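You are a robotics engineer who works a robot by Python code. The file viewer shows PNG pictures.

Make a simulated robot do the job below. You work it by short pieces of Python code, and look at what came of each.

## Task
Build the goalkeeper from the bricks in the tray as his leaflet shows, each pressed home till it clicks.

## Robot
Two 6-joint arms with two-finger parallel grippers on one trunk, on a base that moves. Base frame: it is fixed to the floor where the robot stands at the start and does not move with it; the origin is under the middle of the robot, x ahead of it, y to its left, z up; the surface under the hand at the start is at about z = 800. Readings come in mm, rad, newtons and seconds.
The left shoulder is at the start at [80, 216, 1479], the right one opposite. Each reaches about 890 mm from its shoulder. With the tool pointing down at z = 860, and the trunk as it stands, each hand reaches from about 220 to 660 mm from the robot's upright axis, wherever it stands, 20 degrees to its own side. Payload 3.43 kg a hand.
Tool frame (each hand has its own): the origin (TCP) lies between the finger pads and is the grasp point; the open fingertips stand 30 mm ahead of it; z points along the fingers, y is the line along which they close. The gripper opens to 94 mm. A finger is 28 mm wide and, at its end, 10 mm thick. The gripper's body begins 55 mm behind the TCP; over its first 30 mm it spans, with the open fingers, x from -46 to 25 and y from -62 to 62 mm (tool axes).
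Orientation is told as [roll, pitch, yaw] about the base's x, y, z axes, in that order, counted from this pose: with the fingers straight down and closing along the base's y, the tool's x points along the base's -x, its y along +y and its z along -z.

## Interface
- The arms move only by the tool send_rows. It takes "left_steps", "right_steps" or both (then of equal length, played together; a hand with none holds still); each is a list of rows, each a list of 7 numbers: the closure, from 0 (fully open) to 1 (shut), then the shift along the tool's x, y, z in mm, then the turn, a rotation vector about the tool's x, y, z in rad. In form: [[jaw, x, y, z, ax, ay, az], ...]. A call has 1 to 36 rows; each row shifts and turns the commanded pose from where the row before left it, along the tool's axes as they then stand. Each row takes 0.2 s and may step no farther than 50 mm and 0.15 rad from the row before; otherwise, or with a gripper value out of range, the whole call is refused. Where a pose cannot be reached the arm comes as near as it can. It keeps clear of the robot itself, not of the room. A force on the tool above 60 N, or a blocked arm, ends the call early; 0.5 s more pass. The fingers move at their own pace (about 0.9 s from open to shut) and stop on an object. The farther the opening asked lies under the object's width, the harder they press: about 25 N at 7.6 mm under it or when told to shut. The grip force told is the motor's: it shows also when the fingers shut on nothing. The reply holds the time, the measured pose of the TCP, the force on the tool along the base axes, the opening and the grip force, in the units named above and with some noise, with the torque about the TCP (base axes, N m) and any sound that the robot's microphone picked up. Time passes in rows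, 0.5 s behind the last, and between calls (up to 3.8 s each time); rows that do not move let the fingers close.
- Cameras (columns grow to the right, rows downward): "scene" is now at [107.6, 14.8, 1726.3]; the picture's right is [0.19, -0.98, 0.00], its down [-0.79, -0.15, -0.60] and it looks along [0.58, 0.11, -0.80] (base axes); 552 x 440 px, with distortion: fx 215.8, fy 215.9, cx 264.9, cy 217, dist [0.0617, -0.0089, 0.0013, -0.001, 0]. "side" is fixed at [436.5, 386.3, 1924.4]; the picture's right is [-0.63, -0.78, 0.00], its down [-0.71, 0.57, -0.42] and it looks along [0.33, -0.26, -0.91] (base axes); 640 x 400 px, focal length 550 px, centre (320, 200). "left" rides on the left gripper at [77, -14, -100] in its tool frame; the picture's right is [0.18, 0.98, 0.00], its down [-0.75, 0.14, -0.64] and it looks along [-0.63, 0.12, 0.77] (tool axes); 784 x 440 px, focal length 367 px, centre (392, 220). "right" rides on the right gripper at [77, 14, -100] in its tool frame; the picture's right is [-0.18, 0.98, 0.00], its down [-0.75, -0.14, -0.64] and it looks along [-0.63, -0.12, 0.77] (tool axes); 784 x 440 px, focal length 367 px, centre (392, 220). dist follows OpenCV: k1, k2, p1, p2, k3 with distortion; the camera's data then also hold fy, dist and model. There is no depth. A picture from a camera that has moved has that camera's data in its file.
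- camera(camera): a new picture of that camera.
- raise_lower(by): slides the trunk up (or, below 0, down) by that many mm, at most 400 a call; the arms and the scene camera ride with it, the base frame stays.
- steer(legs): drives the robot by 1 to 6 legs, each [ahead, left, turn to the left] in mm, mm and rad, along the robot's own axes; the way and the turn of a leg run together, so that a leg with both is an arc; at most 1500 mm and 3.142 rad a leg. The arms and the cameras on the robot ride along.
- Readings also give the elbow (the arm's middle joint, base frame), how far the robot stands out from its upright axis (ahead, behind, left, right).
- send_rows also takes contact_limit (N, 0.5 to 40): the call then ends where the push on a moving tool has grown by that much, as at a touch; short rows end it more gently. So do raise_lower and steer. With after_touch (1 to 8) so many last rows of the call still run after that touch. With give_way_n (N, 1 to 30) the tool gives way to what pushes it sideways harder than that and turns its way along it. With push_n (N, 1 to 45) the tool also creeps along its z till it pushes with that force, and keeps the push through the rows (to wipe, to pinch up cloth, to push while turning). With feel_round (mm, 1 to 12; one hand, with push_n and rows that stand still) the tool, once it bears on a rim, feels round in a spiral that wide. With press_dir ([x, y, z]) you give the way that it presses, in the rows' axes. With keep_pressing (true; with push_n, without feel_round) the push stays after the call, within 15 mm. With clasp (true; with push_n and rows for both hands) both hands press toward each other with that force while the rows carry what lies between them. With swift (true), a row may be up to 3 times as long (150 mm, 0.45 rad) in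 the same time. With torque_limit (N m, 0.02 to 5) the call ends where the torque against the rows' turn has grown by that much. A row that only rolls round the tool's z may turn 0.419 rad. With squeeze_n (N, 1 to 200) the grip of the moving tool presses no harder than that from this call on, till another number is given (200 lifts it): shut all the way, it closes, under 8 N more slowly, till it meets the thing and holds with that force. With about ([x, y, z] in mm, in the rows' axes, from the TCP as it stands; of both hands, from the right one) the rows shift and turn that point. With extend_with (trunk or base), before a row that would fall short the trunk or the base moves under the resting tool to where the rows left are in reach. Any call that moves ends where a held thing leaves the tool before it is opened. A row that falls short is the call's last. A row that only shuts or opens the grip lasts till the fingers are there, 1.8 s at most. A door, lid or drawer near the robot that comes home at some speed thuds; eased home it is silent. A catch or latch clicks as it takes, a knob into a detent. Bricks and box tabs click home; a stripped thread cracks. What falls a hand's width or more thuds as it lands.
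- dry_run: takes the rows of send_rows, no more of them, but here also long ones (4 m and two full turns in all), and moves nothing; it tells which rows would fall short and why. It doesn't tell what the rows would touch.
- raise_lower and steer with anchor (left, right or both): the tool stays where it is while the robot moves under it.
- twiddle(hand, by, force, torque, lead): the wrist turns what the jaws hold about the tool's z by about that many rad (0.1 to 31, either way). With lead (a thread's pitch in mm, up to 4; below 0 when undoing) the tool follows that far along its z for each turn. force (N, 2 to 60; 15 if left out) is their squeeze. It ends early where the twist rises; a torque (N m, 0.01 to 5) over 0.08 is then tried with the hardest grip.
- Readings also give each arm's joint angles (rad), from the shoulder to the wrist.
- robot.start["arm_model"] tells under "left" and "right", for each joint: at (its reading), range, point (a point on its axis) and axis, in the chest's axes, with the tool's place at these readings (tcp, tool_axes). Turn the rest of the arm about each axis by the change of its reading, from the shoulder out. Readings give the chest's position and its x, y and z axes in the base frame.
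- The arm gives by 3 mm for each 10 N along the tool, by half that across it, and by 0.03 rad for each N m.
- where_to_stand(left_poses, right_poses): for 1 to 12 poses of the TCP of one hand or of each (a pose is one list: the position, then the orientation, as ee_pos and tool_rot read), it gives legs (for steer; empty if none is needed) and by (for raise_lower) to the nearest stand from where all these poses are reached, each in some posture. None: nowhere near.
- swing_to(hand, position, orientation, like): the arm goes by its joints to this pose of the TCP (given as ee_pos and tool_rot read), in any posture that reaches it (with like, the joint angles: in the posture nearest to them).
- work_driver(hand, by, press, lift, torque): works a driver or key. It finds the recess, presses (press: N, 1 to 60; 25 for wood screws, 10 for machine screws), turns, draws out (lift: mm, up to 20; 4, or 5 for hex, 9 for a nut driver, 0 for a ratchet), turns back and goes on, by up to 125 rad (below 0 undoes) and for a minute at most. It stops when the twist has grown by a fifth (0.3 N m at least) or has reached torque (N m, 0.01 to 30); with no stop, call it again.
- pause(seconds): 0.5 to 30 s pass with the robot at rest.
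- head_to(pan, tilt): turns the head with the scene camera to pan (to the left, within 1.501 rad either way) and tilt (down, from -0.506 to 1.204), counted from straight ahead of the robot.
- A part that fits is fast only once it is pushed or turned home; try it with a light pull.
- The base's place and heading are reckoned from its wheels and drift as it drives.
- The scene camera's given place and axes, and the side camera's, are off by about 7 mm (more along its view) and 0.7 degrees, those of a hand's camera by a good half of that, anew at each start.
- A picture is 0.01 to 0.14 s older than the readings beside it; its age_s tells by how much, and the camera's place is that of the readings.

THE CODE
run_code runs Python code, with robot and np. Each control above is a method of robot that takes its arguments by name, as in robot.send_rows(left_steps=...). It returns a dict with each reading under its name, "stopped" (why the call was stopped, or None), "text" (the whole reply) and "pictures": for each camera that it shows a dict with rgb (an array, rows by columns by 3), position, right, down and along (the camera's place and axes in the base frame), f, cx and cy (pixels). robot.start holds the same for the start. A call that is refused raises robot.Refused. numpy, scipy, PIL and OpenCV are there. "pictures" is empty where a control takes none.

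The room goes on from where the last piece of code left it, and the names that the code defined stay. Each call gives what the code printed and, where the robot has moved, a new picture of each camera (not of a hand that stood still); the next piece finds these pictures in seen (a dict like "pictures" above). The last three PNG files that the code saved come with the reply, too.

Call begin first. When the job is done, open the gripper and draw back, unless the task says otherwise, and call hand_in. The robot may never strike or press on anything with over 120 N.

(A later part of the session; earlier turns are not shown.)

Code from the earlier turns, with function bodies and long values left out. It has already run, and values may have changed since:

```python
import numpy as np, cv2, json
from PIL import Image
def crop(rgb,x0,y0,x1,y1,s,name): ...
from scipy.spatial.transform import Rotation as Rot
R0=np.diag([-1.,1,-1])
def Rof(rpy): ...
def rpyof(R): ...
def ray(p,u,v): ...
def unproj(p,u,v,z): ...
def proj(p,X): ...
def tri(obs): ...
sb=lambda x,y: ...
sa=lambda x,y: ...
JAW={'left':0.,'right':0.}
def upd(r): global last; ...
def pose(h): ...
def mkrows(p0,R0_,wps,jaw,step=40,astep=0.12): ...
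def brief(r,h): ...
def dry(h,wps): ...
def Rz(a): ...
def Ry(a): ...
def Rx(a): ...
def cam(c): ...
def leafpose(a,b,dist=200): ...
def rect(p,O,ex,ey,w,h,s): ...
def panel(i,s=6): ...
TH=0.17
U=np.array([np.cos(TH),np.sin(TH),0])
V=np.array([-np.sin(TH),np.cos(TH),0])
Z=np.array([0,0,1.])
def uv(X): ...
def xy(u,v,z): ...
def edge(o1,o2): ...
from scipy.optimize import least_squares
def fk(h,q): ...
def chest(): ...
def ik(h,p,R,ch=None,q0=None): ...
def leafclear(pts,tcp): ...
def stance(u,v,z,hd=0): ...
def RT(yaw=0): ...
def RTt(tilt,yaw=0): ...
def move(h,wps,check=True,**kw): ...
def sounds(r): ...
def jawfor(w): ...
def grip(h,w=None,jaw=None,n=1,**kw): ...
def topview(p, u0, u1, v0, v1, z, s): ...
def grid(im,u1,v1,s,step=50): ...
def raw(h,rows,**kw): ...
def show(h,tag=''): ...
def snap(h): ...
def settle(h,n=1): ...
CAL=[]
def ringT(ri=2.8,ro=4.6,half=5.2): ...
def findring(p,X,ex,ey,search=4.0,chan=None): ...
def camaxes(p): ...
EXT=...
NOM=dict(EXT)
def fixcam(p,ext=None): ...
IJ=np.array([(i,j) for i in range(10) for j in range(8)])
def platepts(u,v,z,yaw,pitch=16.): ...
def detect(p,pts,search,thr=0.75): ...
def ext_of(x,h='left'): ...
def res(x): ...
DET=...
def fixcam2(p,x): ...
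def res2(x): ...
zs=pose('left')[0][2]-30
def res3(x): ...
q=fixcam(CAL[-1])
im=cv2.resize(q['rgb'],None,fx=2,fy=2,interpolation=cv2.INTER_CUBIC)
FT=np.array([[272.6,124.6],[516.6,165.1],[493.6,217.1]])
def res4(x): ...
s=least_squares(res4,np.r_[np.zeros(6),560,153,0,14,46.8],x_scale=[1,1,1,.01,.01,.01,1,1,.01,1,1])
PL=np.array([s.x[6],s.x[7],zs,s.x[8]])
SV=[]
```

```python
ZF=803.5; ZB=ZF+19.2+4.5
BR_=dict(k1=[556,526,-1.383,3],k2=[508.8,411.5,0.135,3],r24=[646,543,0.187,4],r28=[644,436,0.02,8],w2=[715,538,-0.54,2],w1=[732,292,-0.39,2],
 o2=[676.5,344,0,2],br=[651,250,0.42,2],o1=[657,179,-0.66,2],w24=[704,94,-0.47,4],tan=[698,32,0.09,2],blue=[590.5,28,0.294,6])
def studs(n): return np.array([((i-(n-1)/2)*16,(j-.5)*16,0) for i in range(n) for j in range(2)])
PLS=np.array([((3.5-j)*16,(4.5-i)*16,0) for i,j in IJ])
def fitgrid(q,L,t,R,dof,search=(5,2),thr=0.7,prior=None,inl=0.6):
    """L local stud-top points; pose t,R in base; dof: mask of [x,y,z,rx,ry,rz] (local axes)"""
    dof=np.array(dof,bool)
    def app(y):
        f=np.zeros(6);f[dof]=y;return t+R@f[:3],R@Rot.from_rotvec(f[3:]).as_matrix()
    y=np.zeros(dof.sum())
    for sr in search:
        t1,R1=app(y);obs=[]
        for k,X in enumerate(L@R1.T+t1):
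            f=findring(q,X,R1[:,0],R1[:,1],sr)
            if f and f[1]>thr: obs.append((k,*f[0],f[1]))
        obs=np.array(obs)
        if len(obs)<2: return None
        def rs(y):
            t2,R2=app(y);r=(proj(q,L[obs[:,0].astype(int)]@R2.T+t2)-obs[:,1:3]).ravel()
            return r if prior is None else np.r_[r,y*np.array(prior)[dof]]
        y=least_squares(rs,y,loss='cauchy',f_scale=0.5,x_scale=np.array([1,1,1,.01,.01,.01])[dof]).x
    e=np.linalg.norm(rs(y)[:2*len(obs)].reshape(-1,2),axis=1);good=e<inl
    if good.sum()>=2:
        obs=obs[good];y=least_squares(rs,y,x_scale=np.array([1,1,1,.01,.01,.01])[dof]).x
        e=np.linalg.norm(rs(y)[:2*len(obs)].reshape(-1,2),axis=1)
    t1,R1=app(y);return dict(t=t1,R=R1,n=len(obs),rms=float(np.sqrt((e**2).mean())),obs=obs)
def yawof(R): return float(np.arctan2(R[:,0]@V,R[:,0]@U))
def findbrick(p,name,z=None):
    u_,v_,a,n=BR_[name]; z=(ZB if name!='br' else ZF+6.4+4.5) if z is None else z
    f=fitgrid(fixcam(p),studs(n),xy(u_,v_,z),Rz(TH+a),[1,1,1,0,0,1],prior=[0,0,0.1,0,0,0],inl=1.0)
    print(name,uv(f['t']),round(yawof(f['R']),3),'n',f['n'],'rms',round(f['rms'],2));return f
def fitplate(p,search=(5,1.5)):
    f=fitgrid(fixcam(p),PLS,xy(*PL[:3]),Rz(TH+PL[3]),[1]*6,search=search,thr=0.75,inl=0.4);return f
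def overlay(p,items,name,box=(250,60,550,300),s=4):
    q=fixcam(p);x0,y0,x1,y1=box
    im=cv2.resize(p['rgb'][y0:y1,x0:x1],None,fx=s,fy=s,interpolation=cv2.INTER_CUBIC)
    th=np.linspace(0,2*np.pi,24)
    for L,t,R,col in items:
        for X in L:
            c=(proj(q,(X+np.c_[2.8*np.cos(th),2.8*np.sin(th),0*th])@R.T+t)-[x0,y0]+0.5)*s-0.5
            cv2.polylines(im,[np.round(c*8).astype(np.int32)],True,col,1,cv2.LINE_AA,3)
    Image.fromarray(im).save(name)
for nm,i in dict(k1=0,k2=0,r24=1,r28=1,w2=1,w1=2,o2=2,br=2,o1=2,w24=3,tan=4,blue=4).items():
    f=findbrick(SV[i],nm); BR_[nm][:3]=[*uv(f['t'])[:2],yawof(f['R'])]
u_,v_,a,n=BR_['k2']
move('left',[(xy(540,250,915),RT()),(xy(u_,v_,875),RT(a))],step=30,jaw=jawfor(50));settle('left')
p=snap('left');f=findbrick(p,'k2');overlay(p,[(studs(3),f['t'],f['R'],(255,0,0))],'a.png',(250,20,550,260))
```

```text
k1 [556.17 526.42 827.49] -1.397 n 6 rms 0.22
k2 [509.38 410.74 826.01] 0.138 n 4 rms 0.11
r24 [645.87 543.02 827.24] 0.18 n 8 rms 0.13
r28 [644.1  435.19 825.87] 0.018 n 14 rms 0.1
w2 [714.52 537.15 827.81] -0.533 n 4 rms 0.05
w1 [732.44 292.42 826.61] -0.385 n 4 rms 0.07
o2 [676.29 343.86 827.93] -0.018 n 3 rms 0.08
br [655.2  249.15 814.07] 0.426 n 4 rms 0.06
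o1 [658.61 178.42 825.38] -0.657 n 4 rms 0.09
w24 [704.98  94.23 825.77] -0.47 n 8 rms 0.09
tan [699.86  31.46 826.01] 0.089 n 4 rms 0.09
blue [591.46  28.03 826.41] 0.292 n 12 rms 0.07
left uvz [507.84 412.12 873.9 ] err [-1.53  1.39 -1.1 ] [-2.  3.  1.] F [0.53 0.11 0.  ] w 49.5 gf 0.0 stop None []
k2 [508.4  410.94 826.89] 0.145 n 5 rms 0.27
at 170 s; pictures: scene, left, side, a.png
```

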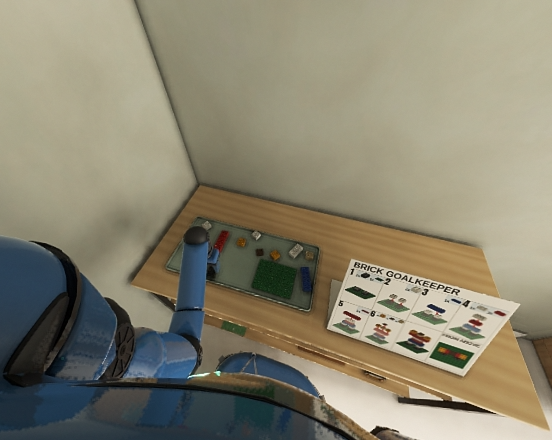

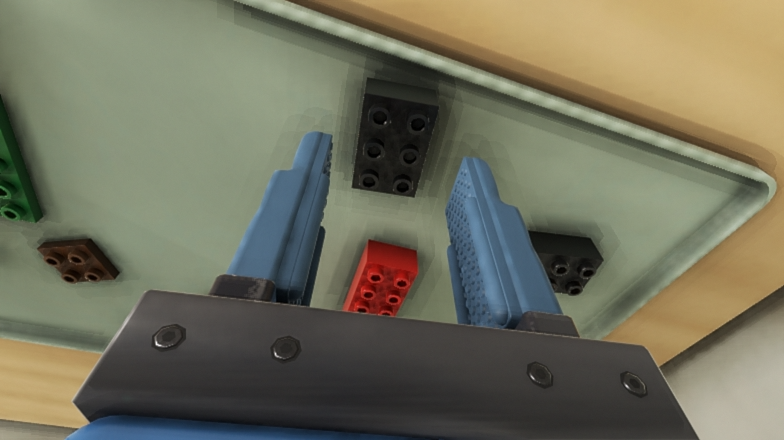

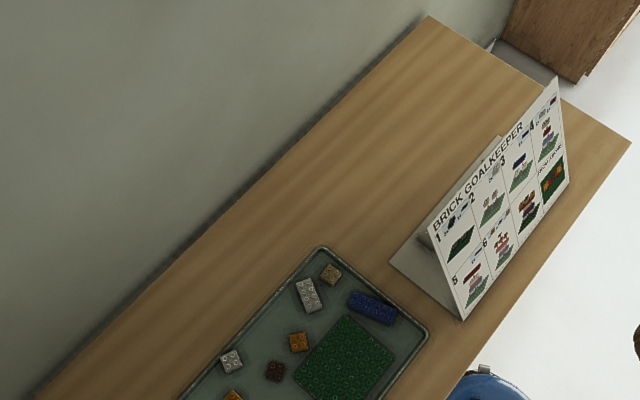

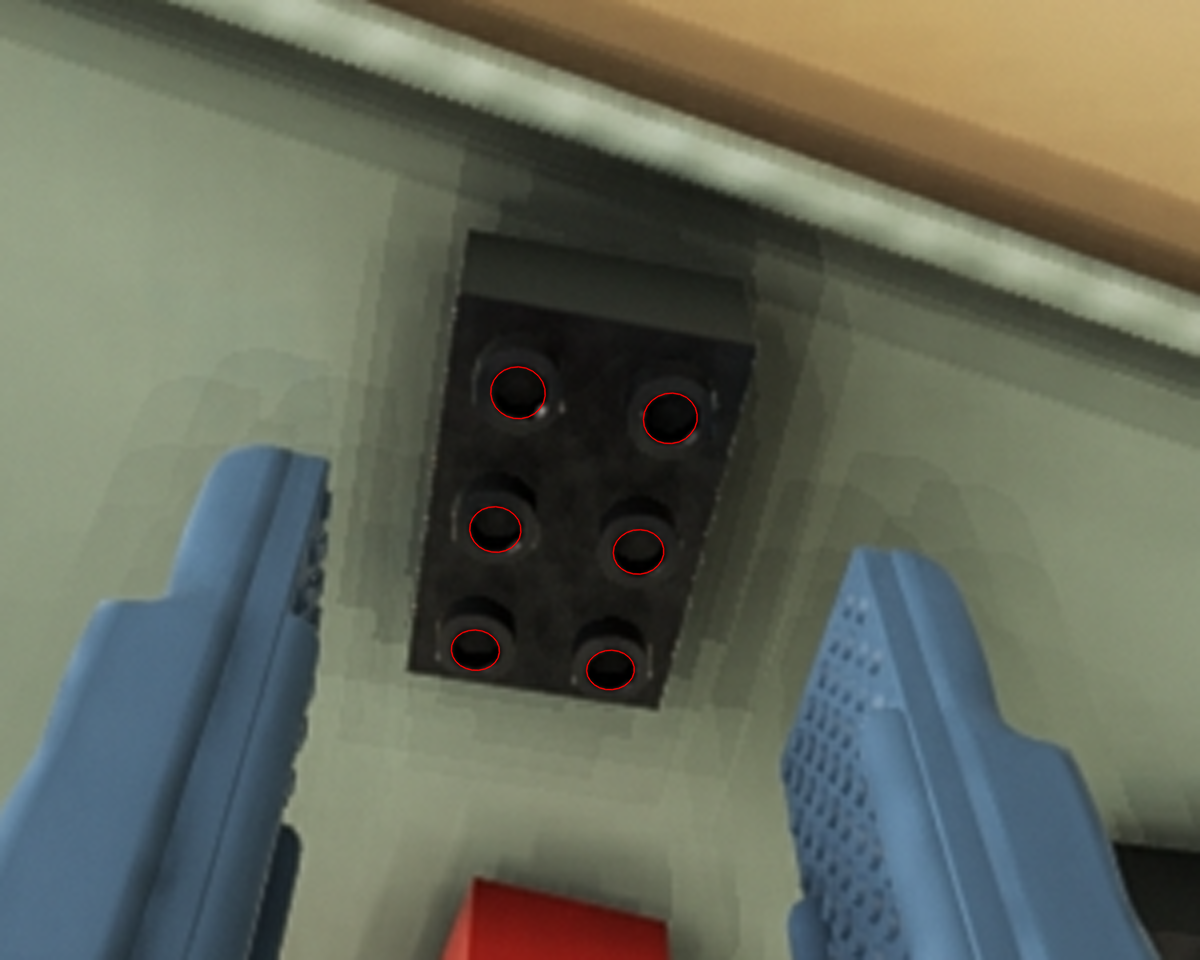

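```python
HELD={}
def totool(p,f): return p['R'].T@(f['t']-p['tcp']), p['R'].T@f['R']
def fromtool(p,tb,Rb): return p['tcp']+p['R']@tb,p['R']@Rb
def fitheld(p,H,dof=(1,1,1,0,0,1),search=(3,1.5),prior=(0,0,0.3,0,0,0),thr=0.65):
    t,R=fromtool(p,H['t'],H['R'])
    return fitgrid(fixcam(p),studs(H['n']),t,R,dof,search=search,prior=prior,thr=thr,inl=0.8)
def descr(t,R): return f"in tool {t} rot(mrad) {np.round(1000*Rot.from_matrix(R@R0.T).as_rotvec())}"
t=uv(f['t']);a=yawof(f['R'])
move('left',[(xy(t[0],t[1],860),RT(a))],step=10)
move('left',[(xy(t[0],t[1],841.5),RT(a))],step=4,contact_limit=4)
p0=snap('left');f0=findbrick(p0,'k2');print(descr(*totool(p0,f0)))
grip('left',jaw=1)
p1=snap('left');f1=findbrick(p1,'k2');print(descr(*totool(p1,f1)))
H=dict(n=3,name='k2');H['t'],H['R']=totool(p1,f1)
pp,RR=pose('left')
move('left',[(pp+Z*35,RR)],step=10);settle('left')
p2=snap('left');f2=fitheld(p2,H);print(descr(*totool(p2,f2)),f2['n'],f2['rms'])
overlay(p2,[(studs(3),f2['t'],f2['R'],(255,0,0))],'a.png',(270,80,530,280),5)
```

```text
left uvz [508.41 410.1  859.2 ] err [ 0.01 -0.84 -0.8 ] [-2.  2.  3.] F [-0.1   0.63  0.  ] w 49.5 gf 0.1 stop None []
left uvz [507.25 411.01 842.2 ] err [-1.16  0.07  0.7 ] [-1. -6.  2.] F [ 0.46 -0.28  0.1 ] w 49.5 gf 0.0 stop None []
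k2 [507.31 409.39 826.84] 0.146 n 4 rms 0.25
in tool [ 0.27 -1.58 15.36] rot(mrad) [-2.  6.  1.]
left w 30.7 gf 25.1 F [-0.56 -0.31  0.  ] None []
k2 [507.23 410.43 826.42] 0.133 n 2 rms 0.02
in tool [ 0.29 -0.53 15.48] rot(mrad) [0. 6. 8.]
left uvz [508.22 411.96 877.1 ] err [0.88 0.97 0.2 ] [0. 0. 0.] F [0.33 0.15 0.  ] w 30.7 gf 25.2 stop None []
in tool [ 0.86 -0.49 14.36] rot(mrad) [-0.  6. -1.] 4 0.36891992053624106
at 175 s; pictures: scene, left, side, a.png
```

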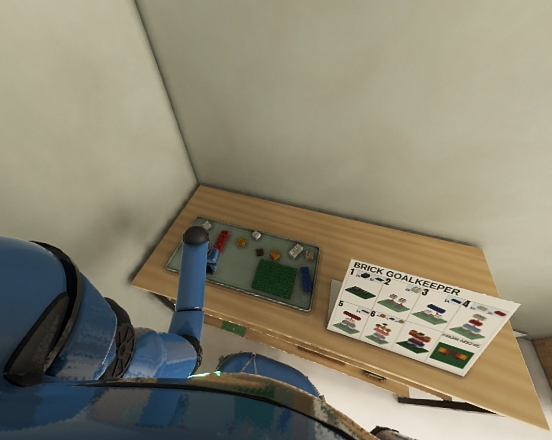

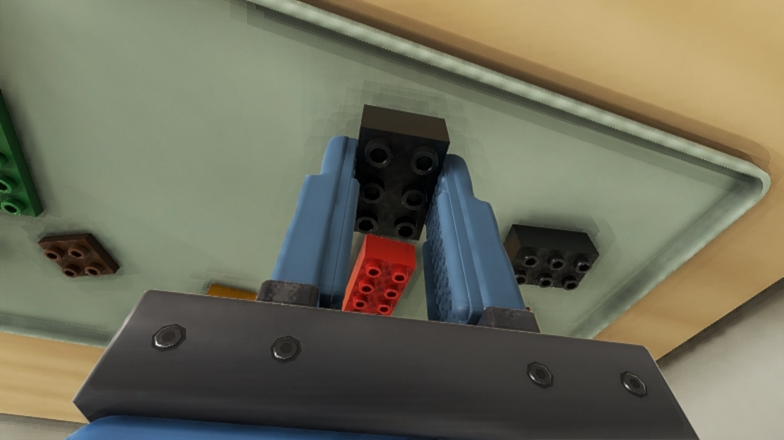

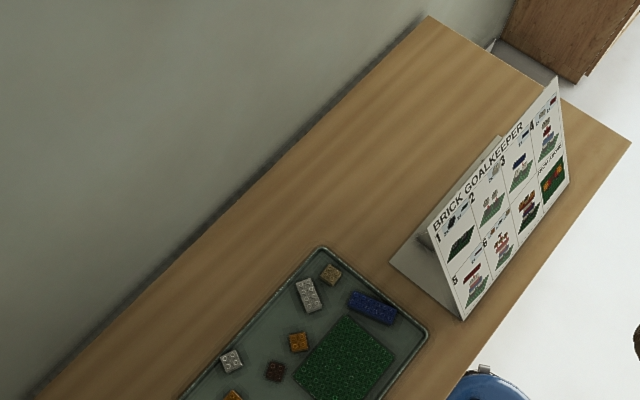

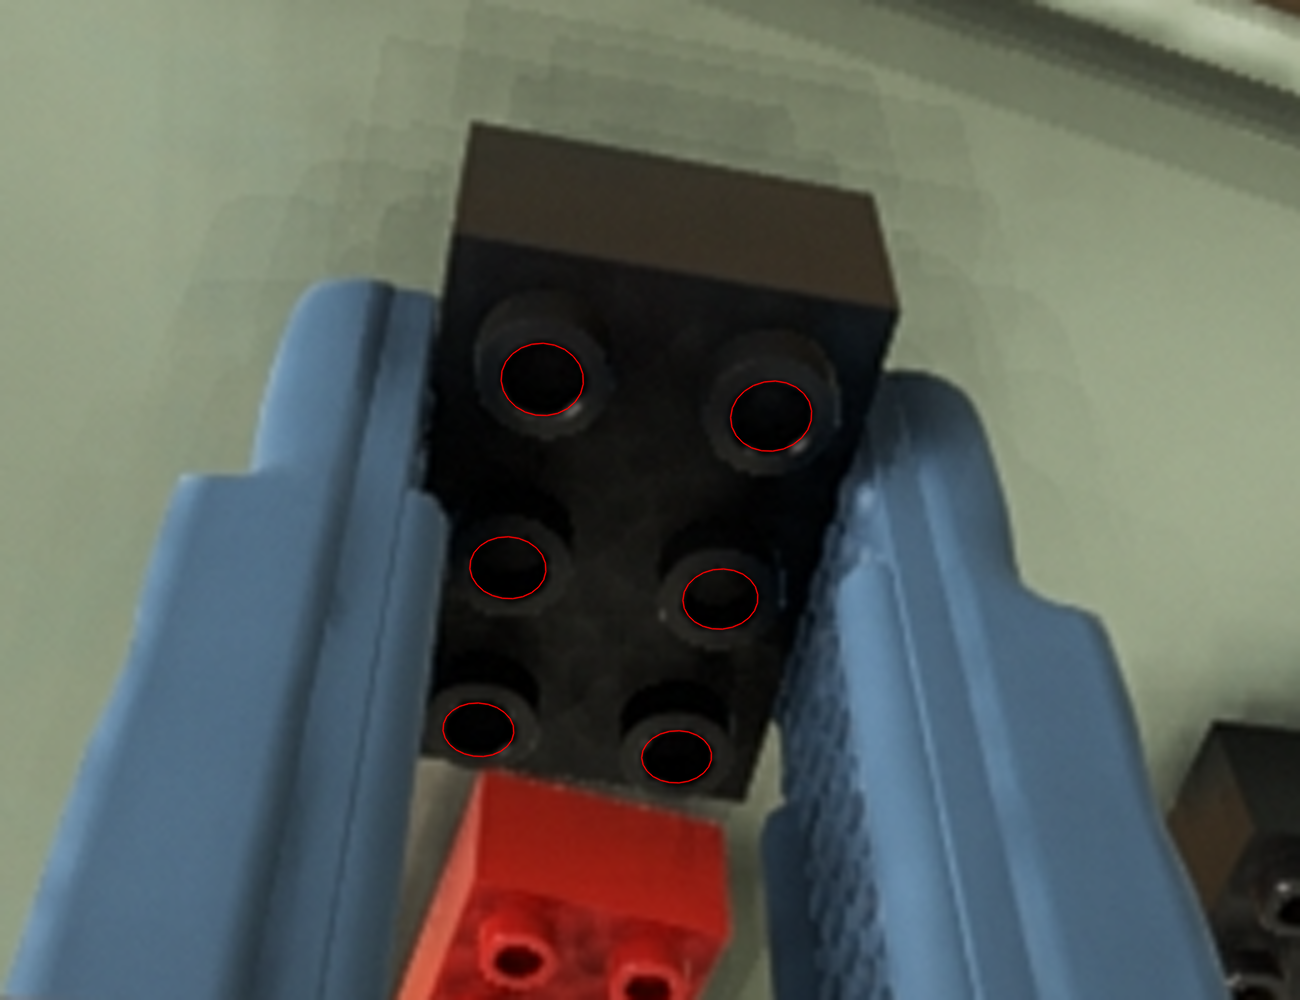

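```python
q=fixcam(p2)
cs=(np.array([(472,121),(873,194),(456,233),(899,316),(744,802)])+0.5)/5-0.5+[270,80]
t,R=f2['t'],f2['R']
def rr(y):
    R2=R@Rot.from_rotvec(y[3:6]).as_matrix();t2=t+R@y[:3];hs,hb=y[6],y[7]
    C_=np.array([(-23.9,-15.9,-hs-hb),(-23.9,15.9,-hs-hb),(-23.9,-15.9,-hs),(-23.9,15.9,-hs),(23.9,15.9,-hs)])
    o=f2['obs']
    return np.r_[(proj(q,C_@R2.T+t2)-cs).ravel(),(proj(q,studs(3)[o[:,0].astype(int)]@R2.T+t2)-o[:,1:3]).ravel(),y[3:5]*100]
s=least_squares(rr,np.r_[np.zeros(6),4.5,19.2],x_scale=[1,1,1,.01,.01,.01,1,1]);print(np.round(s.x,3).tolist(),s.fun)
H['t'],H['R']=totool(p2,dict(t=t+R@s.x[:3],R=R@Rot.from_rotvec(s.x[3:6]).as_matrix()));print(descr(H['t'],H['R']))
def relpose(p,H,fp=None):
    fp=fp or fitplate(p); t,R=fromtool(p,H['t'],H['R'])
    return fp['R'].T@(t-fp['t']),fp['R'].T@R,fp
def errto(p,H,tgt,fp=None):
    t,R,fp=relpose(p,H,fp)
    rv=Rot.from_matrix(R@Rz(tgt[3]).T).as_rotvec()
    return t-np.array(tgt[:3]),rv,fp
def toolfor(H,tgt,dz):
    Rp=Rz(TH+PL[3]);Rb=Rp@Rz(tgt[3]);tb=xy(*PL[:3])+Rp@np.array([tgt[0],tgt[1],tgt[2]+dz])
    R=Rb@H['R'].T;return tb-R@H['t'],R
def align(h,H,tgt,dz,tol=0.45,atol=0.007,n=6):
    for k in range(n):
        p=snap(h);e,rv,fp=errto(p,H,tgt)
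        print(' align e',e,'rot',np.round(rv*1000),'n',fp['n'],round(fp['rms'],2),'tcp',uv(p['tcp']))
        if np.abs(e[:2]).max()<tol and abs(rv[2])<atol and np.abs(rv[:2]).max()<0.012 and abs(e[2]-dz)<1.5 or k==n-1: break
        pp,RR=pose(h);tb,_=fromtool(p,H['t'],H['R'])
        rvc=np.where(np.abs(rv)>0.004,rv,0)
        dR=Rot.from_rotvec(-fp['R']@rvc*0.8).as_matrix();d=-fp['R']@(e-[0,0,dz])*(0.8 if k else 1)
        move(h,[(tb+d+dR@(pp-tb),dR@RR)],step=5,quiet=True);settle(h)
    return p,e,rv,fp
tgt=(8,-32,19.2,0)
pp,RR=toolfor(H,tgt,25);move('left',[(pp+Z*5,RR),(pp,RR)],step=25)
pp,RR=toolfor(H,tgt,9);move('left',[(pp,RR)],step=8);settle('left')
p,e,rv,fp=align('left',H,tgt,8)
f3=fitheld(p,H);print(descr(*totool(p,f3)),f3['n'],f3['rms'])
overlay(p,[(studs(3),*fromtool(p,H['t'],H['R']),(255,0,0)),(PLS,fp['t'],fp['R'],(255,255,0))],'a.png',(230,20,630,280),3.5)
```

```text
[1.735, 0.442, -2.594, 0.005, -0.004, -0.006, 3.932, 19.502] [-0.32 -0.13 -0.13  0.11 -0.57  0.08  0.69 -0.62 -0.03  0.25  0.8   0.9   0.06  0.69 -0.13 -0.61 -0.49 -0.79  0.51 -0.4 ]
in tool [-0.86 -0.05 16.96] rot(mrad) [-5.  2.  6.]
left uvz [567.95 120.96 875.  ] err [ 0.25 -0.43 -0.06] [-2.  7.  9.] F [ 0.51  0.01 -0.2 ] w 30.7 gf 24.9 stop None []
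left uvz [568.14 122.04 859.4 ] err [0.43 0.65 0.34] [ 2. -3. -1.] F [-0.34  0.97  0.  ] w 30.7 gf 24.4 stop None []
 align e [1.47 0.72 8.8 ] rot [-7. -4. -4.] n 46 0.12 tcp [568.04 122.06 859.6 ]
 align e [0.02 0.09 8.38] rot [-6. -3. -4.] n 44 0.12 tcp [567.34 120.96 859.4 ]
in tool [ 0.24 -0.31 15.15] rot(mrad) [-5.  2. -2.] 5 0.38080285657784
at 180 s; pictures: scene, left, side, a.png
```

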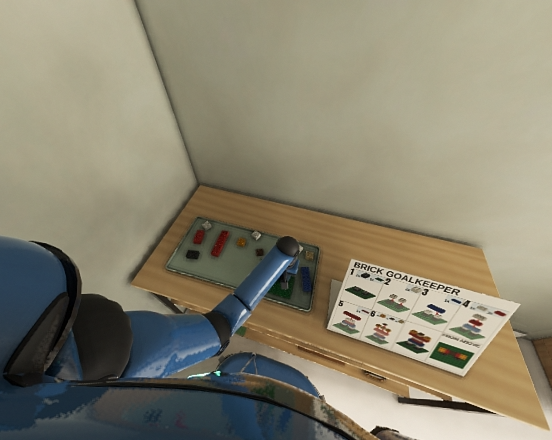

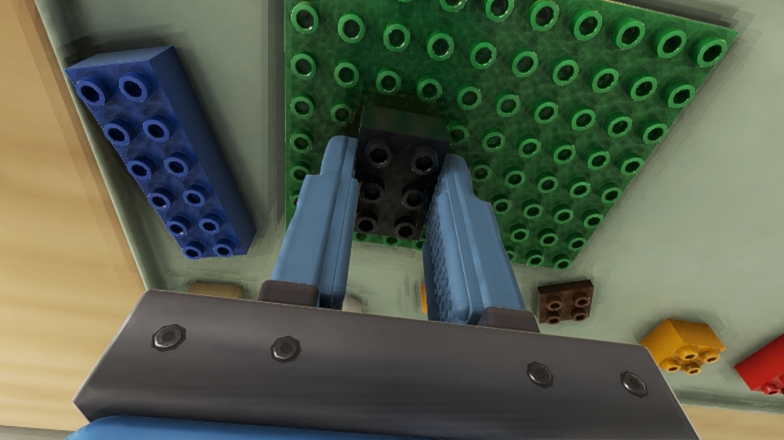

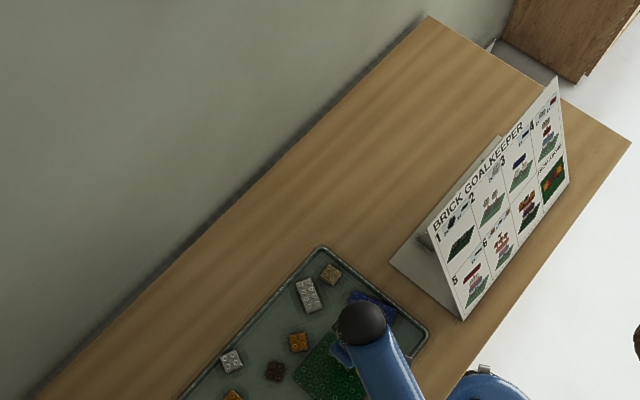

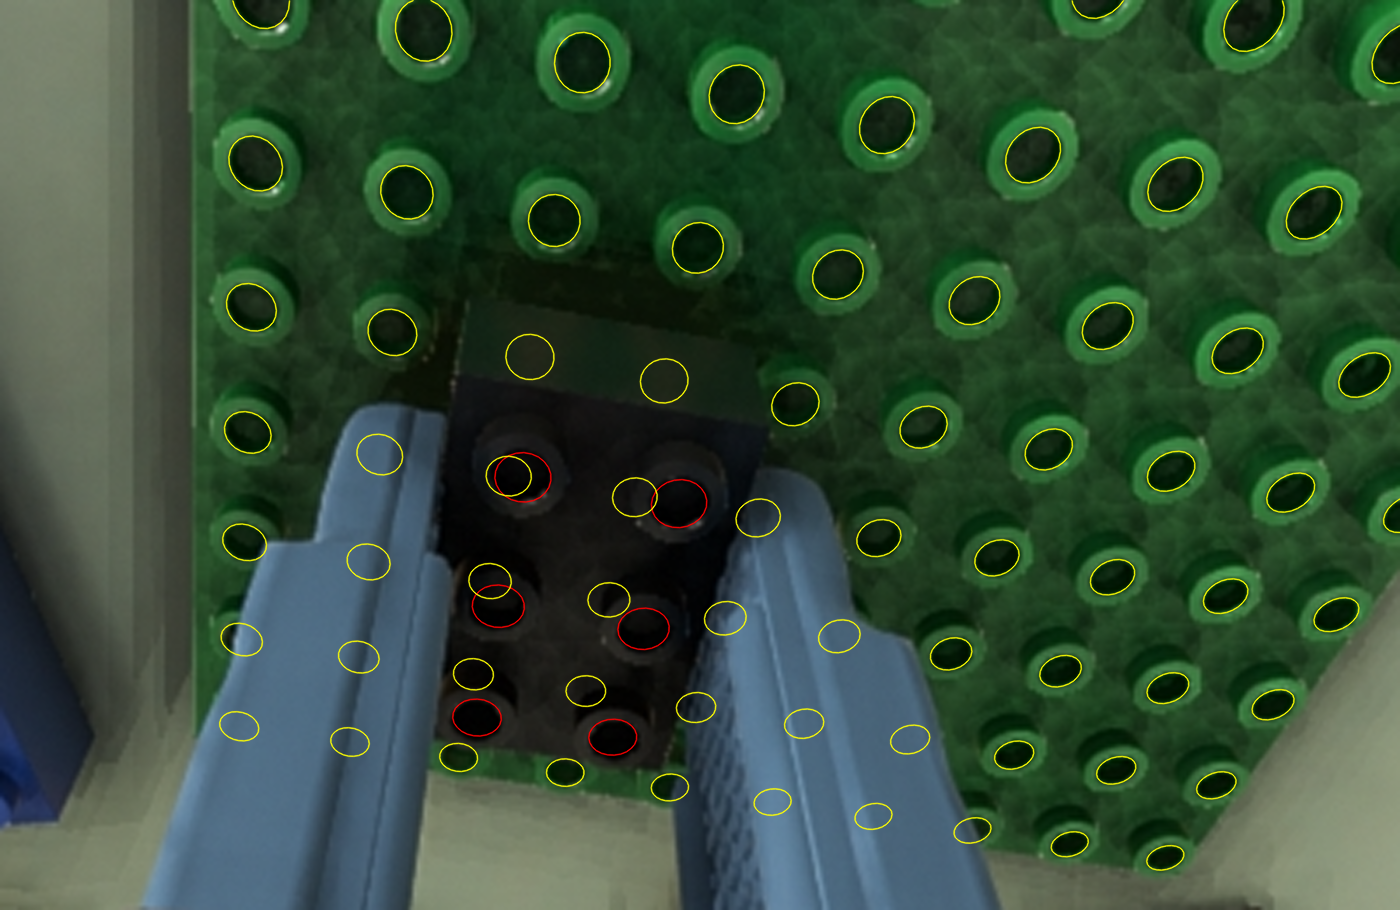

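```python
H['t'],H['R']=totool(p,f3)
p,e,rv,fp=align('left',H,tgt,8)
pp,RR=pose('left')
r=move('left',[(pp-Z*13,RR)],step=1,contact_limit=4)
print(r['text'])
p=snap('left');e,rv,fp=errto(p,H,tgt);print(e,rv*1000,uv(fp['t']),yawof(fp['R']))
```

```text
align e [-1.09 -0.16 10.19] rot [-6. -3.  3.] n 45 0.13 tcp [567.34 120.96 859.4 ]
 align e [-0.05 -0.31  7.88] rot [ 4. -9.  3.] n 44 0.1 tcp [567.84 120.87 855.5 ]
left uvz [569.45 120.8  851.6 ] err [ 1.61 -0.07  9.1 ] [-0. -0.  1.] F [0.65 0.8  0.8 ] w 30.7 gf 24.9 stop stopped in row 8 (left hand): the force on the tool changed by as much as was asked; the c []
t: 183.3
left_ee_pos: [540.8, 215.4, 851.6]
left_tool_rot: [0.006, -0.011, 0.176]
left_ft_force: [0.5, 0.9, 0.8]
left_torque: [0.02, 0.05, 0.02]
left_gripper_width: 30.7
left_finger_force: 24.9
left_joint angles: [-0.414, 0.18, 0.0, 1.475, -0.01, -1.649, 0.422]
left_elbow: [227.1, 290.6, 1065.9]
right_ee_pos: [357.4, -492.3, 1055.2]
right_tool_rot: [0.006, -0.602, -1.08]
right_ft_force: [0.6, 0.5, -0.2]
right_torque: [-0.01, 0.04, 0.0]
right_gripper_width: 94.1
right_finger_force: 0.1
right_joint angles: [1.395, -0.024, 0.0, 2.274, 0.089, -1.655, -0.115]
right_elbow: [211.1, -135.9, 1052.9]
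left joints allow a turn about the tool's z of: [3.316, -2.443]
trunk travel left (down, up): [-748.0, 92.0]
robot x, y, heading: [89.4, 93.4, 0.163]
stands out: [517.0, 386.0, 366.0, 664.0]
chest position: [87.7, 89.7, 1416.2]
chest axes: [[0.9863, 0.1648, 0.0], [-0.1648, 0.9863, 0.0], [0.0, 0.0, 1.0]]
head pan, tilt: [0.298, 0.902]
stops so far: 2
stopped in row 8 (left hand): the force on the tool changed by as much as was asked; the commanded pose now lies on the row's line, as far along as the tool got
[ 0.02 -0.13  2.96] [ 4.16 -8.72  1.43] [561.14 152.81 814.5 ] 0.006770183602239047
at 183 s; pictures: scene, left, side
```

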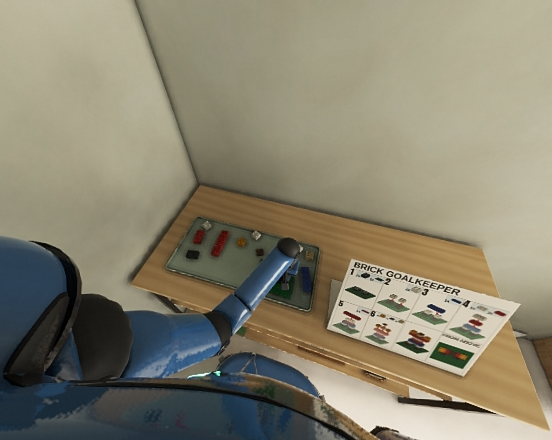

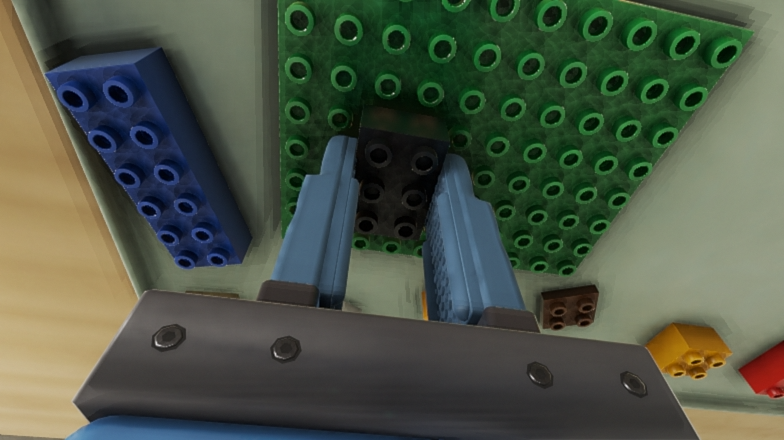

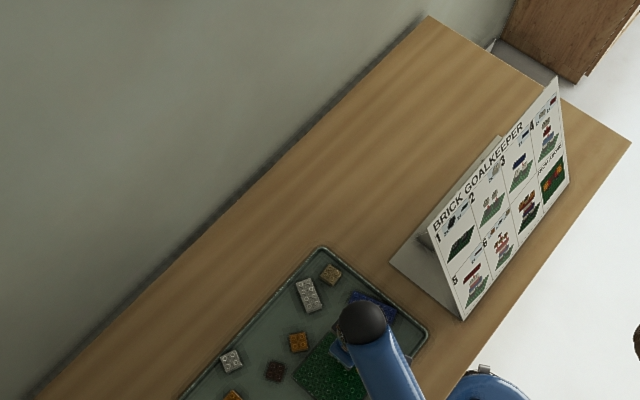

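```python
def status(h,H,tgt,refit=True):
    p=snap(h);fp=fitplate(p);e,rv,_=errto(p,H,tgt,fp)
    print(' status e',e,'rot',np.round(rv*1000),'plate',uv(fp['t']),round(yawof(fp['R']),4),'n',fp['n'])
    if refit:
        f=fitheld(p,H)
        if f: print('  held',descr(*totool(p,f)),f['n'],round(f['rms'],2),'-> e',fp['R'].T@(f['t']-fp['t'])-np.array(tgt[:3]))
    return p,fp,e
def extra(r): return [l for l in r['text'].split('\n') if not any(l.startswith(k) for k in('t:','left_','right_','trunk','robot x','stands','chest','head','left joints','right joints','stops so'))]
def press(h,F,n=8,**kw):
    r=raw(h,[[JAW[h],0,0,0,0,0,0]]*n,push_n=F,**kw)
    print('press',F,uv(r[h+'_ee_pos']),'F',uv(r[h+'_ft_force']),'T',r[h+'_torque'],'w',r[h+'_gripper_width'],extra(r));return r
r=press('left',15)
p,fp,e=status('left',H,tgt)
```

```text
press 15 [568.06 119.82 847.7 ] F [-1.55  2.19 15.5 ] T [0.04, 0.1, -0.01] w 30.7 []
 status e [ 0.01 -0.17  0.15] rot [  6. -10.   1.] plate [559.73 151.91 813.46] 0.008 n 45
  held in tool [ 0.44 -0.34 14.81] rot(mrad) [-5.  2. -4.] 5 0.35 -> e [-0.19 -0.2   0.49]
at 185 s; pictures: scene, side
```

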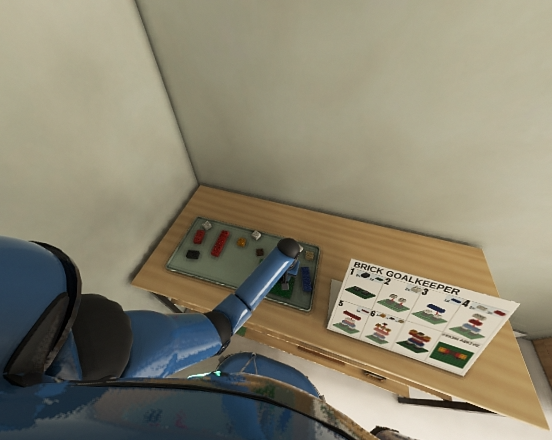

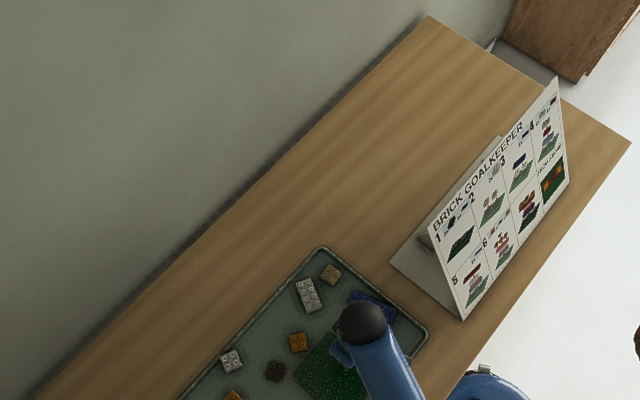

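```python
print(r['text'], r.keys())
r=press('left',25)
print(r.keys())
p,fp,e=status('left',H,tgt)
```

```text
t: 185.0
left_ee_pos: [539.6, 214.2, 847.7]
left_tool_rot: [0.009, -0.012, 0.177]
left_ft_force: [-1.9, 1.9, 15.5]
left_mean force: [-2.11, 1.63, 11.53]
left_torque: [0.04, 0.1, -0.01]
left_gripper_width: 30.7
left_finger_force: 25.2
left_joint angles: [-0.414, 0.185, 0.0, 1.459, -0.012, -1.637, 0.422]
left_elbow: [231.7, 288.2, 1066.8]
right_ee_pos: [355.5, -491.9, 1055.3]
right_tool_rot: [0.008, -0.601, -1.081]
right_ft_force: [-0.5, -0.7, 0.8]
right_mean force: [0.1, 0.08, -0.01]
right_torque: [-0.02, -0.01, 0.01]
right_gripper_width: 94.1
right_finger_force: 0.1
right_joint angles: [1.395, -0.024, 0.0, 2.274, 0.089, -1.655, -0.115]
right_elbow: [211.1, -135.9, 1052.9]
left joints allow a turn about the tool's z of: [3.316, -2.443]
trunk travel left (down, up): [-748.0, 92.0]
robot x, y, heading: [89.4, 93.4, 0.163]
stands out: [516.0, 386.0, 366.0, 664.0]
chest position: [85.2, 90.4, 1416.7]
chest axes: [[0.9863, 0.1648, 0.0014], [-0.1648, 0.9863, -0.0001], [-0.0014, -0.0001, 1.0]]
head pan, tilt: [0.298, 0.902]
stops so far: 2 dict_keys(['stopped', 'text', 't', 'left_ee_pos', 'left_tool_rot', 'left_ft_force', 'left_mean force', 'left_torque', 'left_gripper_width', 'left_finger_force', 'left_joint angles', 'left_elbow', 'right_ee_pos', 'right_tool_rot', 'right_ft_force', 'right_mean force', 'right_torque', 'right_gripper_width', 'right_finger_force', 'right_joint angles', 'right_elbow', "left joints allow a turn about the tool's z of", 'trunk travel left (down, up)', 'robot x, y, heading', 'stands out', 'chest position', 'chest axes', 'head pan, tilt', 'stops so far', 'pictures'])
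press 25 [569.27 120.93 848.3 ] F [-1.98  5.01 25.  ] T [0.0, 0.23, -0.04] w 30.7 ['heard: click']
dict_keys(['stopped', 'text', 't', 'left_ee_pos', 'left_tool_rot', 'left_ft_force', 'left_mean force', 'left_torque', 'left_gripper_width', 'left_finger_force', 'left_joint angles', 'left_elbow', 'right_ee_pos', 'right_tool_rot', 'right_ft_force', 'right_mean force', 'right_torque', 'right_gripper_width', 'right_finger_force', 'right_joint angles', 'right_elbow', "left joints allow a turn about the tool's z of", 'trunk travel left (down, up)', 'robot x, y, heading', 'stands out', 'chest position', 'chest axes', 'head pan, tilt', 'heard', 'stops so far', 'pictures'])
 status e [ 0.15 -0.04 -0.55] rot [  3. -11.   1.] plate [560.83 152.88 814.78] 0.0066 n 45
  held in tool [-0.02 -0.16 15.07] rot(mrad) [-5.  2. -5.] 5 0.2 -> e [ 0.42  0.11 -0.47]
at 187 s; pictures: scene, side
```

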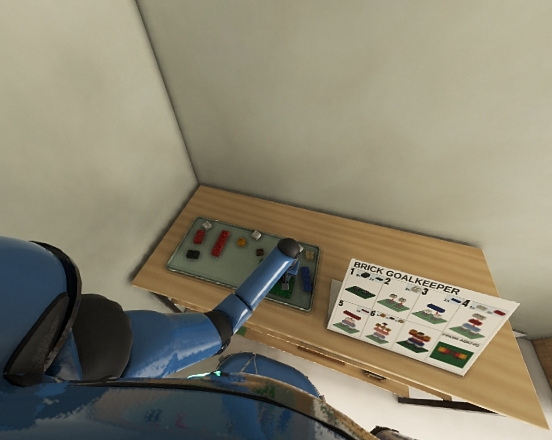

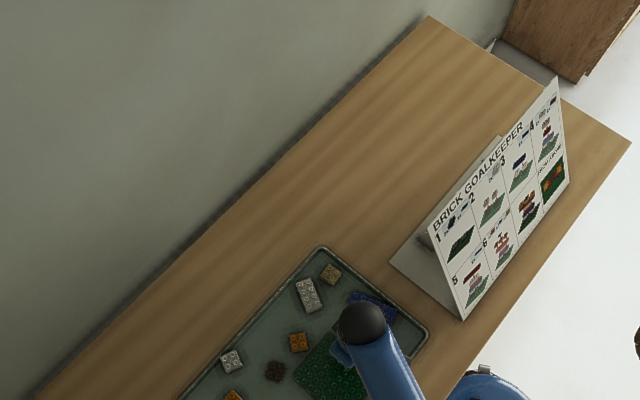

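```python
def release(h,w=42,up=30):
    r=upd(robot.pause(seconds=0.5));print(' before release F',uv(r[h+'_mean force'] if h+'_mean force' in r else r[h+'_ft_force']))
    JAW[h]=jawfor(w);r=raw(h,[[JAW[h],0,0,0,0,0,0]]);print(' open',r[h+'_gripper_width'],uv(r[h+'_ft_force']),extra(r))
    pp,RR=pose(h);r=move(h,[(pp+Z*up,RR)],step=8);settle(h)
PLACED={}
def checkseat(p,name,tgt,n,fp=None):
    fp=fp or fitplate(p)
    f=fitgrid(fixcam(p),studs(n),fp['t']+fp['R']@np.array(tgt[:3]),fp['R']@Rz(tgt[3]),[1,1,1,0,0,1],search=(3,1.5),thr=0.65,inl=0.8)
    if f is None: print(name,'not seen');return None
    print(' seat',name,fp['R'].T@(f['t']-fp['t'])-np.array(tgt[:3]),'yaw',round(1000*Rot.from_matrix(fp['R'].T@f['R']@Rz(tgt[3]).T).as_rotvec()[2]),'n',f['n'],round(f['rms'],2),'plate',uv(fp['t']),round(yawof(fp['R']),4));return f
release('left')
PLACED['k2']=(tgt,3)
p=snap('left');checkseat(p,'k2',tgt,3)
def hover(h,name,yaw=None,w=50,z=875,via=915,off=0):
    u_,v_,a,n=BR_[name]
    if yaw is not None: BR_[name][2]=a=yaw
    pp,RR=pose(h);c=xy(u_,v_,z)+Rz(TH+a)[:,0]*off
    wps=[]
    if pp[2]<via-3: wps.append((np.r_[pp[:2],via],RR))
    zz=max(via,min(pp[2],via+30))
    mid=Rot.from_matrix(RR)*Rot.from_rotvec(0.5*Rot.from_matrix(RR.T@RT(a)).as_rotvec())
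    wps+=[(np.r_[(pp[:2]+c[:2])/2,zz],mid.as_matrix()),(np.r_[c[:2],min(via,905)],RT(a)),(c,RT(a))]
    move(h,wps,step=30,jaw=jawfor(w));settle(h)
    p=snap(h);f=findbrick(p,name);BR_[name][:3]=[*uv(f['t'])[:2],yawof(f['R'])]
    overlay(p,[(studs(n),f['t'],f['R'],(255,0,0))],'a.png',(250,0,550,260),3.5);return p,f
p,f=hover('left','k1',via=900)
```

```text
before release F [-1.57  4.79 24.65]
 open 41.6 [-0.79 -0.47  0.4 ] []
left uvz [569.12 120.65 865.9 ] err [ -0.19   0.64 -12.2 ] [-2. -1. -1.] F [ 0.48 -0.18 -0.3 ] w 41.6 gf 0.0 stop None []
 seat k2 [0.19 0.06 0.02] yaw 1 n 6 0.15 plate [562.41 151.81 813.38] 0.0059
left uvz [555.19 527.78 873.8 ] err [-0.98  1.36 -1.2 ] [-6.  4.  5.] F [ 0.34 -0.36  0.8 ] w 49.3 gf 0.0 stop None []
k1 [555.34 525.45 825.62] -1.394 n 3 rms 0.1
at 195 s; pictures: scene, left, side, a.png
```

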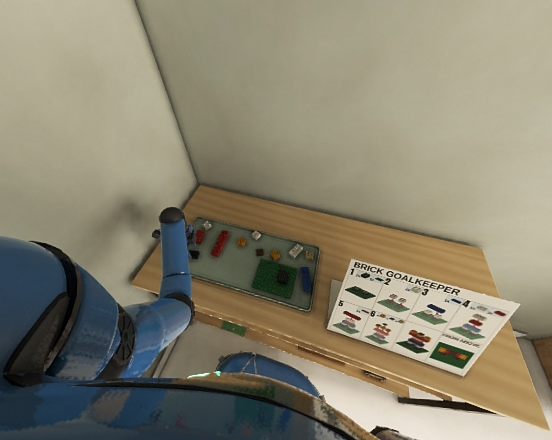

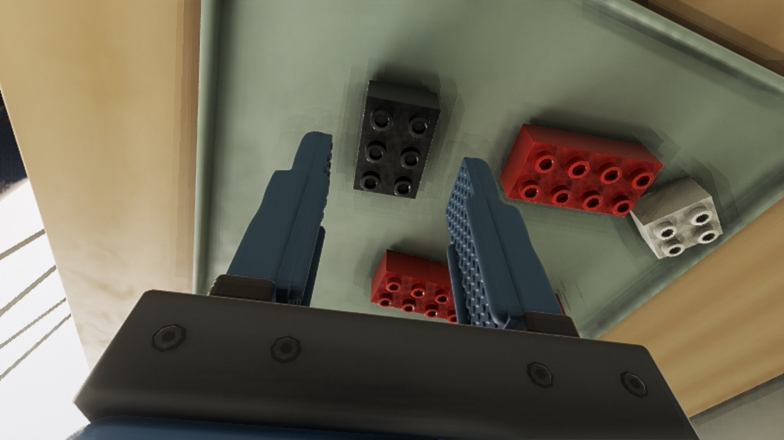

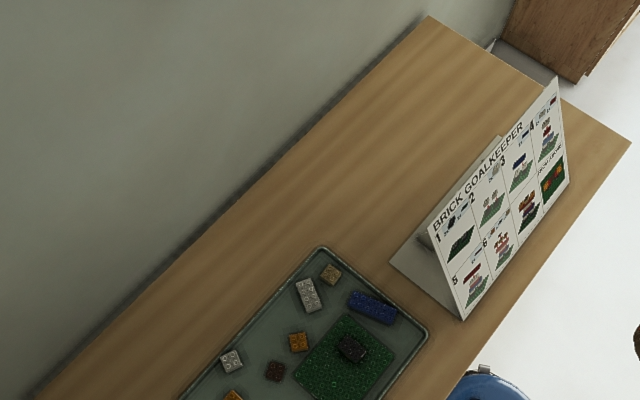

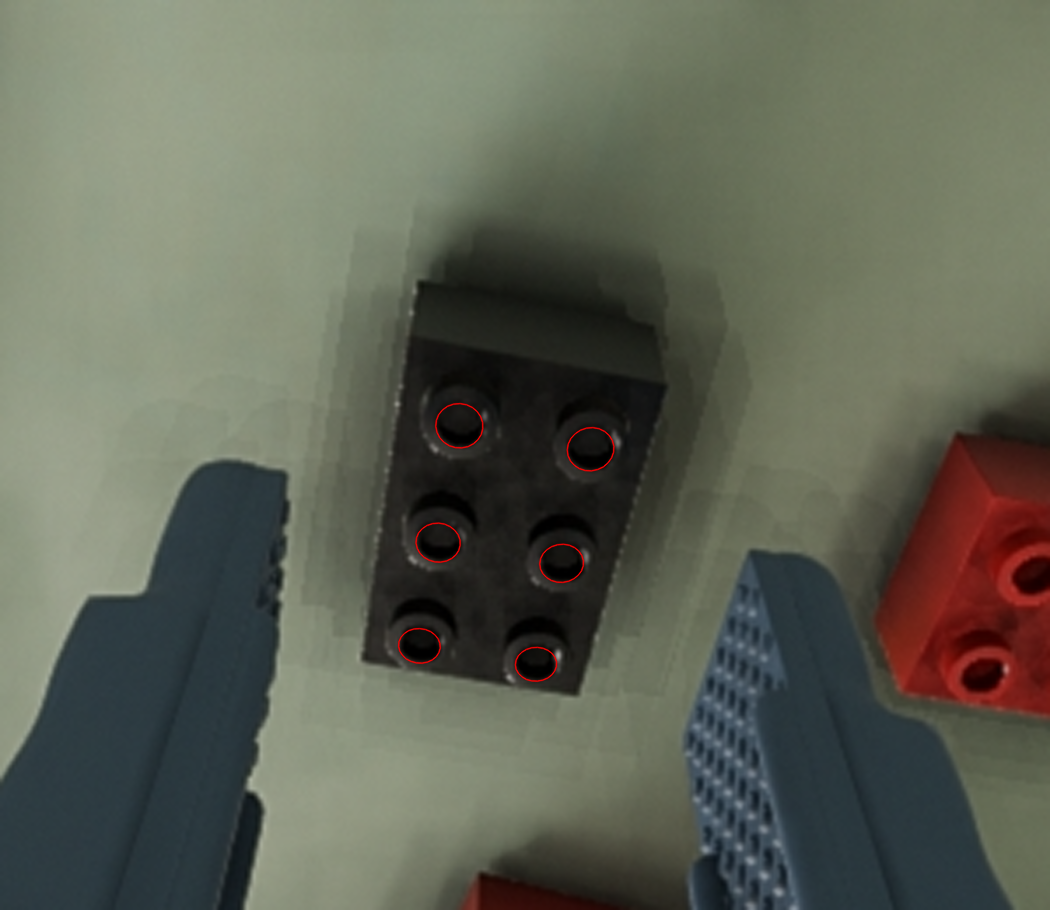

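```python
def pick(h,name,ztcp=841.5,off=0,lift=35,zmid=860,zst=None):
    u_,v_,a,n=BR_[name];c=xy(u_,v_,0)+Rz(TH+a)[:,0]*off
    move(h,[(c+Z*zmid,RT(a))],step=10,quiet=True)
    r=move(h,[(c+Z*ztcp,RT(a))],step=4,contact_limit=4)
    if r['stopped']: raise RuntimeError('touch on the way down')
    r=grip(h,jaw=1)
    if not 28<r[h+'_gripper_width']<33: raise RuntimeError('grip width')
    pp,RR=pose(h)
    zst=ZB if zst is None else zst
    H=dict(n=n,name=name,t=np.array([off,0,pp[2]-zst]),R=RR.T@Rz(TH+yawof(RR@R0)))
    print(' expected',descr(H['t'],H['R']))
    move(h,[(pp+Z*lift,RR)],step=8,quiet=True);settle(h)
    fs=[]
    for k in range(3):
        p=snap(h);f=fitheld(p,H,prior=(0,0,0.6,0,0,0))
        if f: print(' held',descr(*totool(p,f)),f['n'],round(f['rms'],2));fs.append(totool(p,f))
    H['t']=np.mean([x[0] for x in fs],0);H['R']=Rot.from_matrix([x[1] for x in fs]).mean().as_matrix()
    overlay(p,[(studs(n),*fromtool(p,H['t'],H['R']),(255,0,0))],'a.png',(260,0,540,300),3)
    return H
def carry(h,H,tgt,zsafe,dz=8):
    pp,RR=pose(h);p1,R1=toolfor(H,tgt,dz+14)
    zz=max(zsafe,p1[2])
    mid=Rot.from_matrix(RR)*Rot.from_rotvec(0.5*Rot.from_matrix(RR.T@R1).as_rotvec())
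    wps=[]
    if pp[2]<zsafe-3: wps.append((np.r_[pp[:2],zsafe],RR))
    wps+=[(np.r_[(pp[:2]+p1[:2])/2,zz],mid.as_matrix()),(np.r_[p1[:2],zz],R1)]
    move(h,wps,step=25,astep=0.1,quiet=True)
    p1,R1=toolfor(H,tgt,dz+2);move(h,[(p1,R1)],step=8);settle(h)
    p,e,rv,fp=align(h,H,tgt,dz)
    f=fitheld(p,H)
    if f: print(' held now',descr(*totool(p,f)),f['n'],round(f['rms'],2))
    overlay(p,[(studs(H['n']),*fromtool(p,H['t'],H['R']),(255,0,0)),(PLS,fp['t'],fp['R'],(255,255,0))],'b.png',(200,0,620,300),3)
    return p,e,rv,fp
H=pick('left','k1')
tgt=(8,32,19.2,0)
p,e,rv,fp=carry('left',H,tgt,895)
```

```text
left uvz [554.2  523.18 843.2 ] err [-1.13 -2.27  1.7 ] [5. 1. 4.] F [ 0.51 -0.59  0.3 ] w 49.3 gf 0.0 stop None []
left w 30.3 gf 24.8 F [0.03 0.2  0.4 ] None []
 expected in tool [ 0.  0. 16.] rot(mrad) [-0. -3.  0.]
 held in tool [-0.67 -0.4  15.6 ] rot(mrad) [-0. -3.  7.] 4 0.42
 held in tool [-0.69 -0.39 15.62] rot(mrad) [-0. -3.  7.] 4 0.44
 held in tool [-0.68 -0.39 15.61] rot(mrad) [-0. -3.  7.] 4 0.42
left uvz [566.66 186.72 856.4 ] err [-1.13  1.08 -2.31] [ -2. -11.  -5.] F [0.15 0.28 0.9 ] w 30.3 gf 25.4 stop None []
 align e [-1.15  1.73  8.81] rot [-15. -11.  -8.] n 26 0.17 tcp [566.64 186.62 856.7 ]
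 align e [ 1.06 -0.56  8.68] rot [-0.  3.  1.] n 25 0.16 tcp [569.54 183.39 858.2 ]
 align e [-0.28  0.17  8.11] rot [-0.  2.  1.] n 27 0.15 tcp [567.79 182.67 856.5 ]
 held now in tool [-0.35 -0.28 15.27] rot(mrad) [ 0. -3. -5.] 4 0.38
at 207 s; pictures: scene, left, side, a.png, b.png
```

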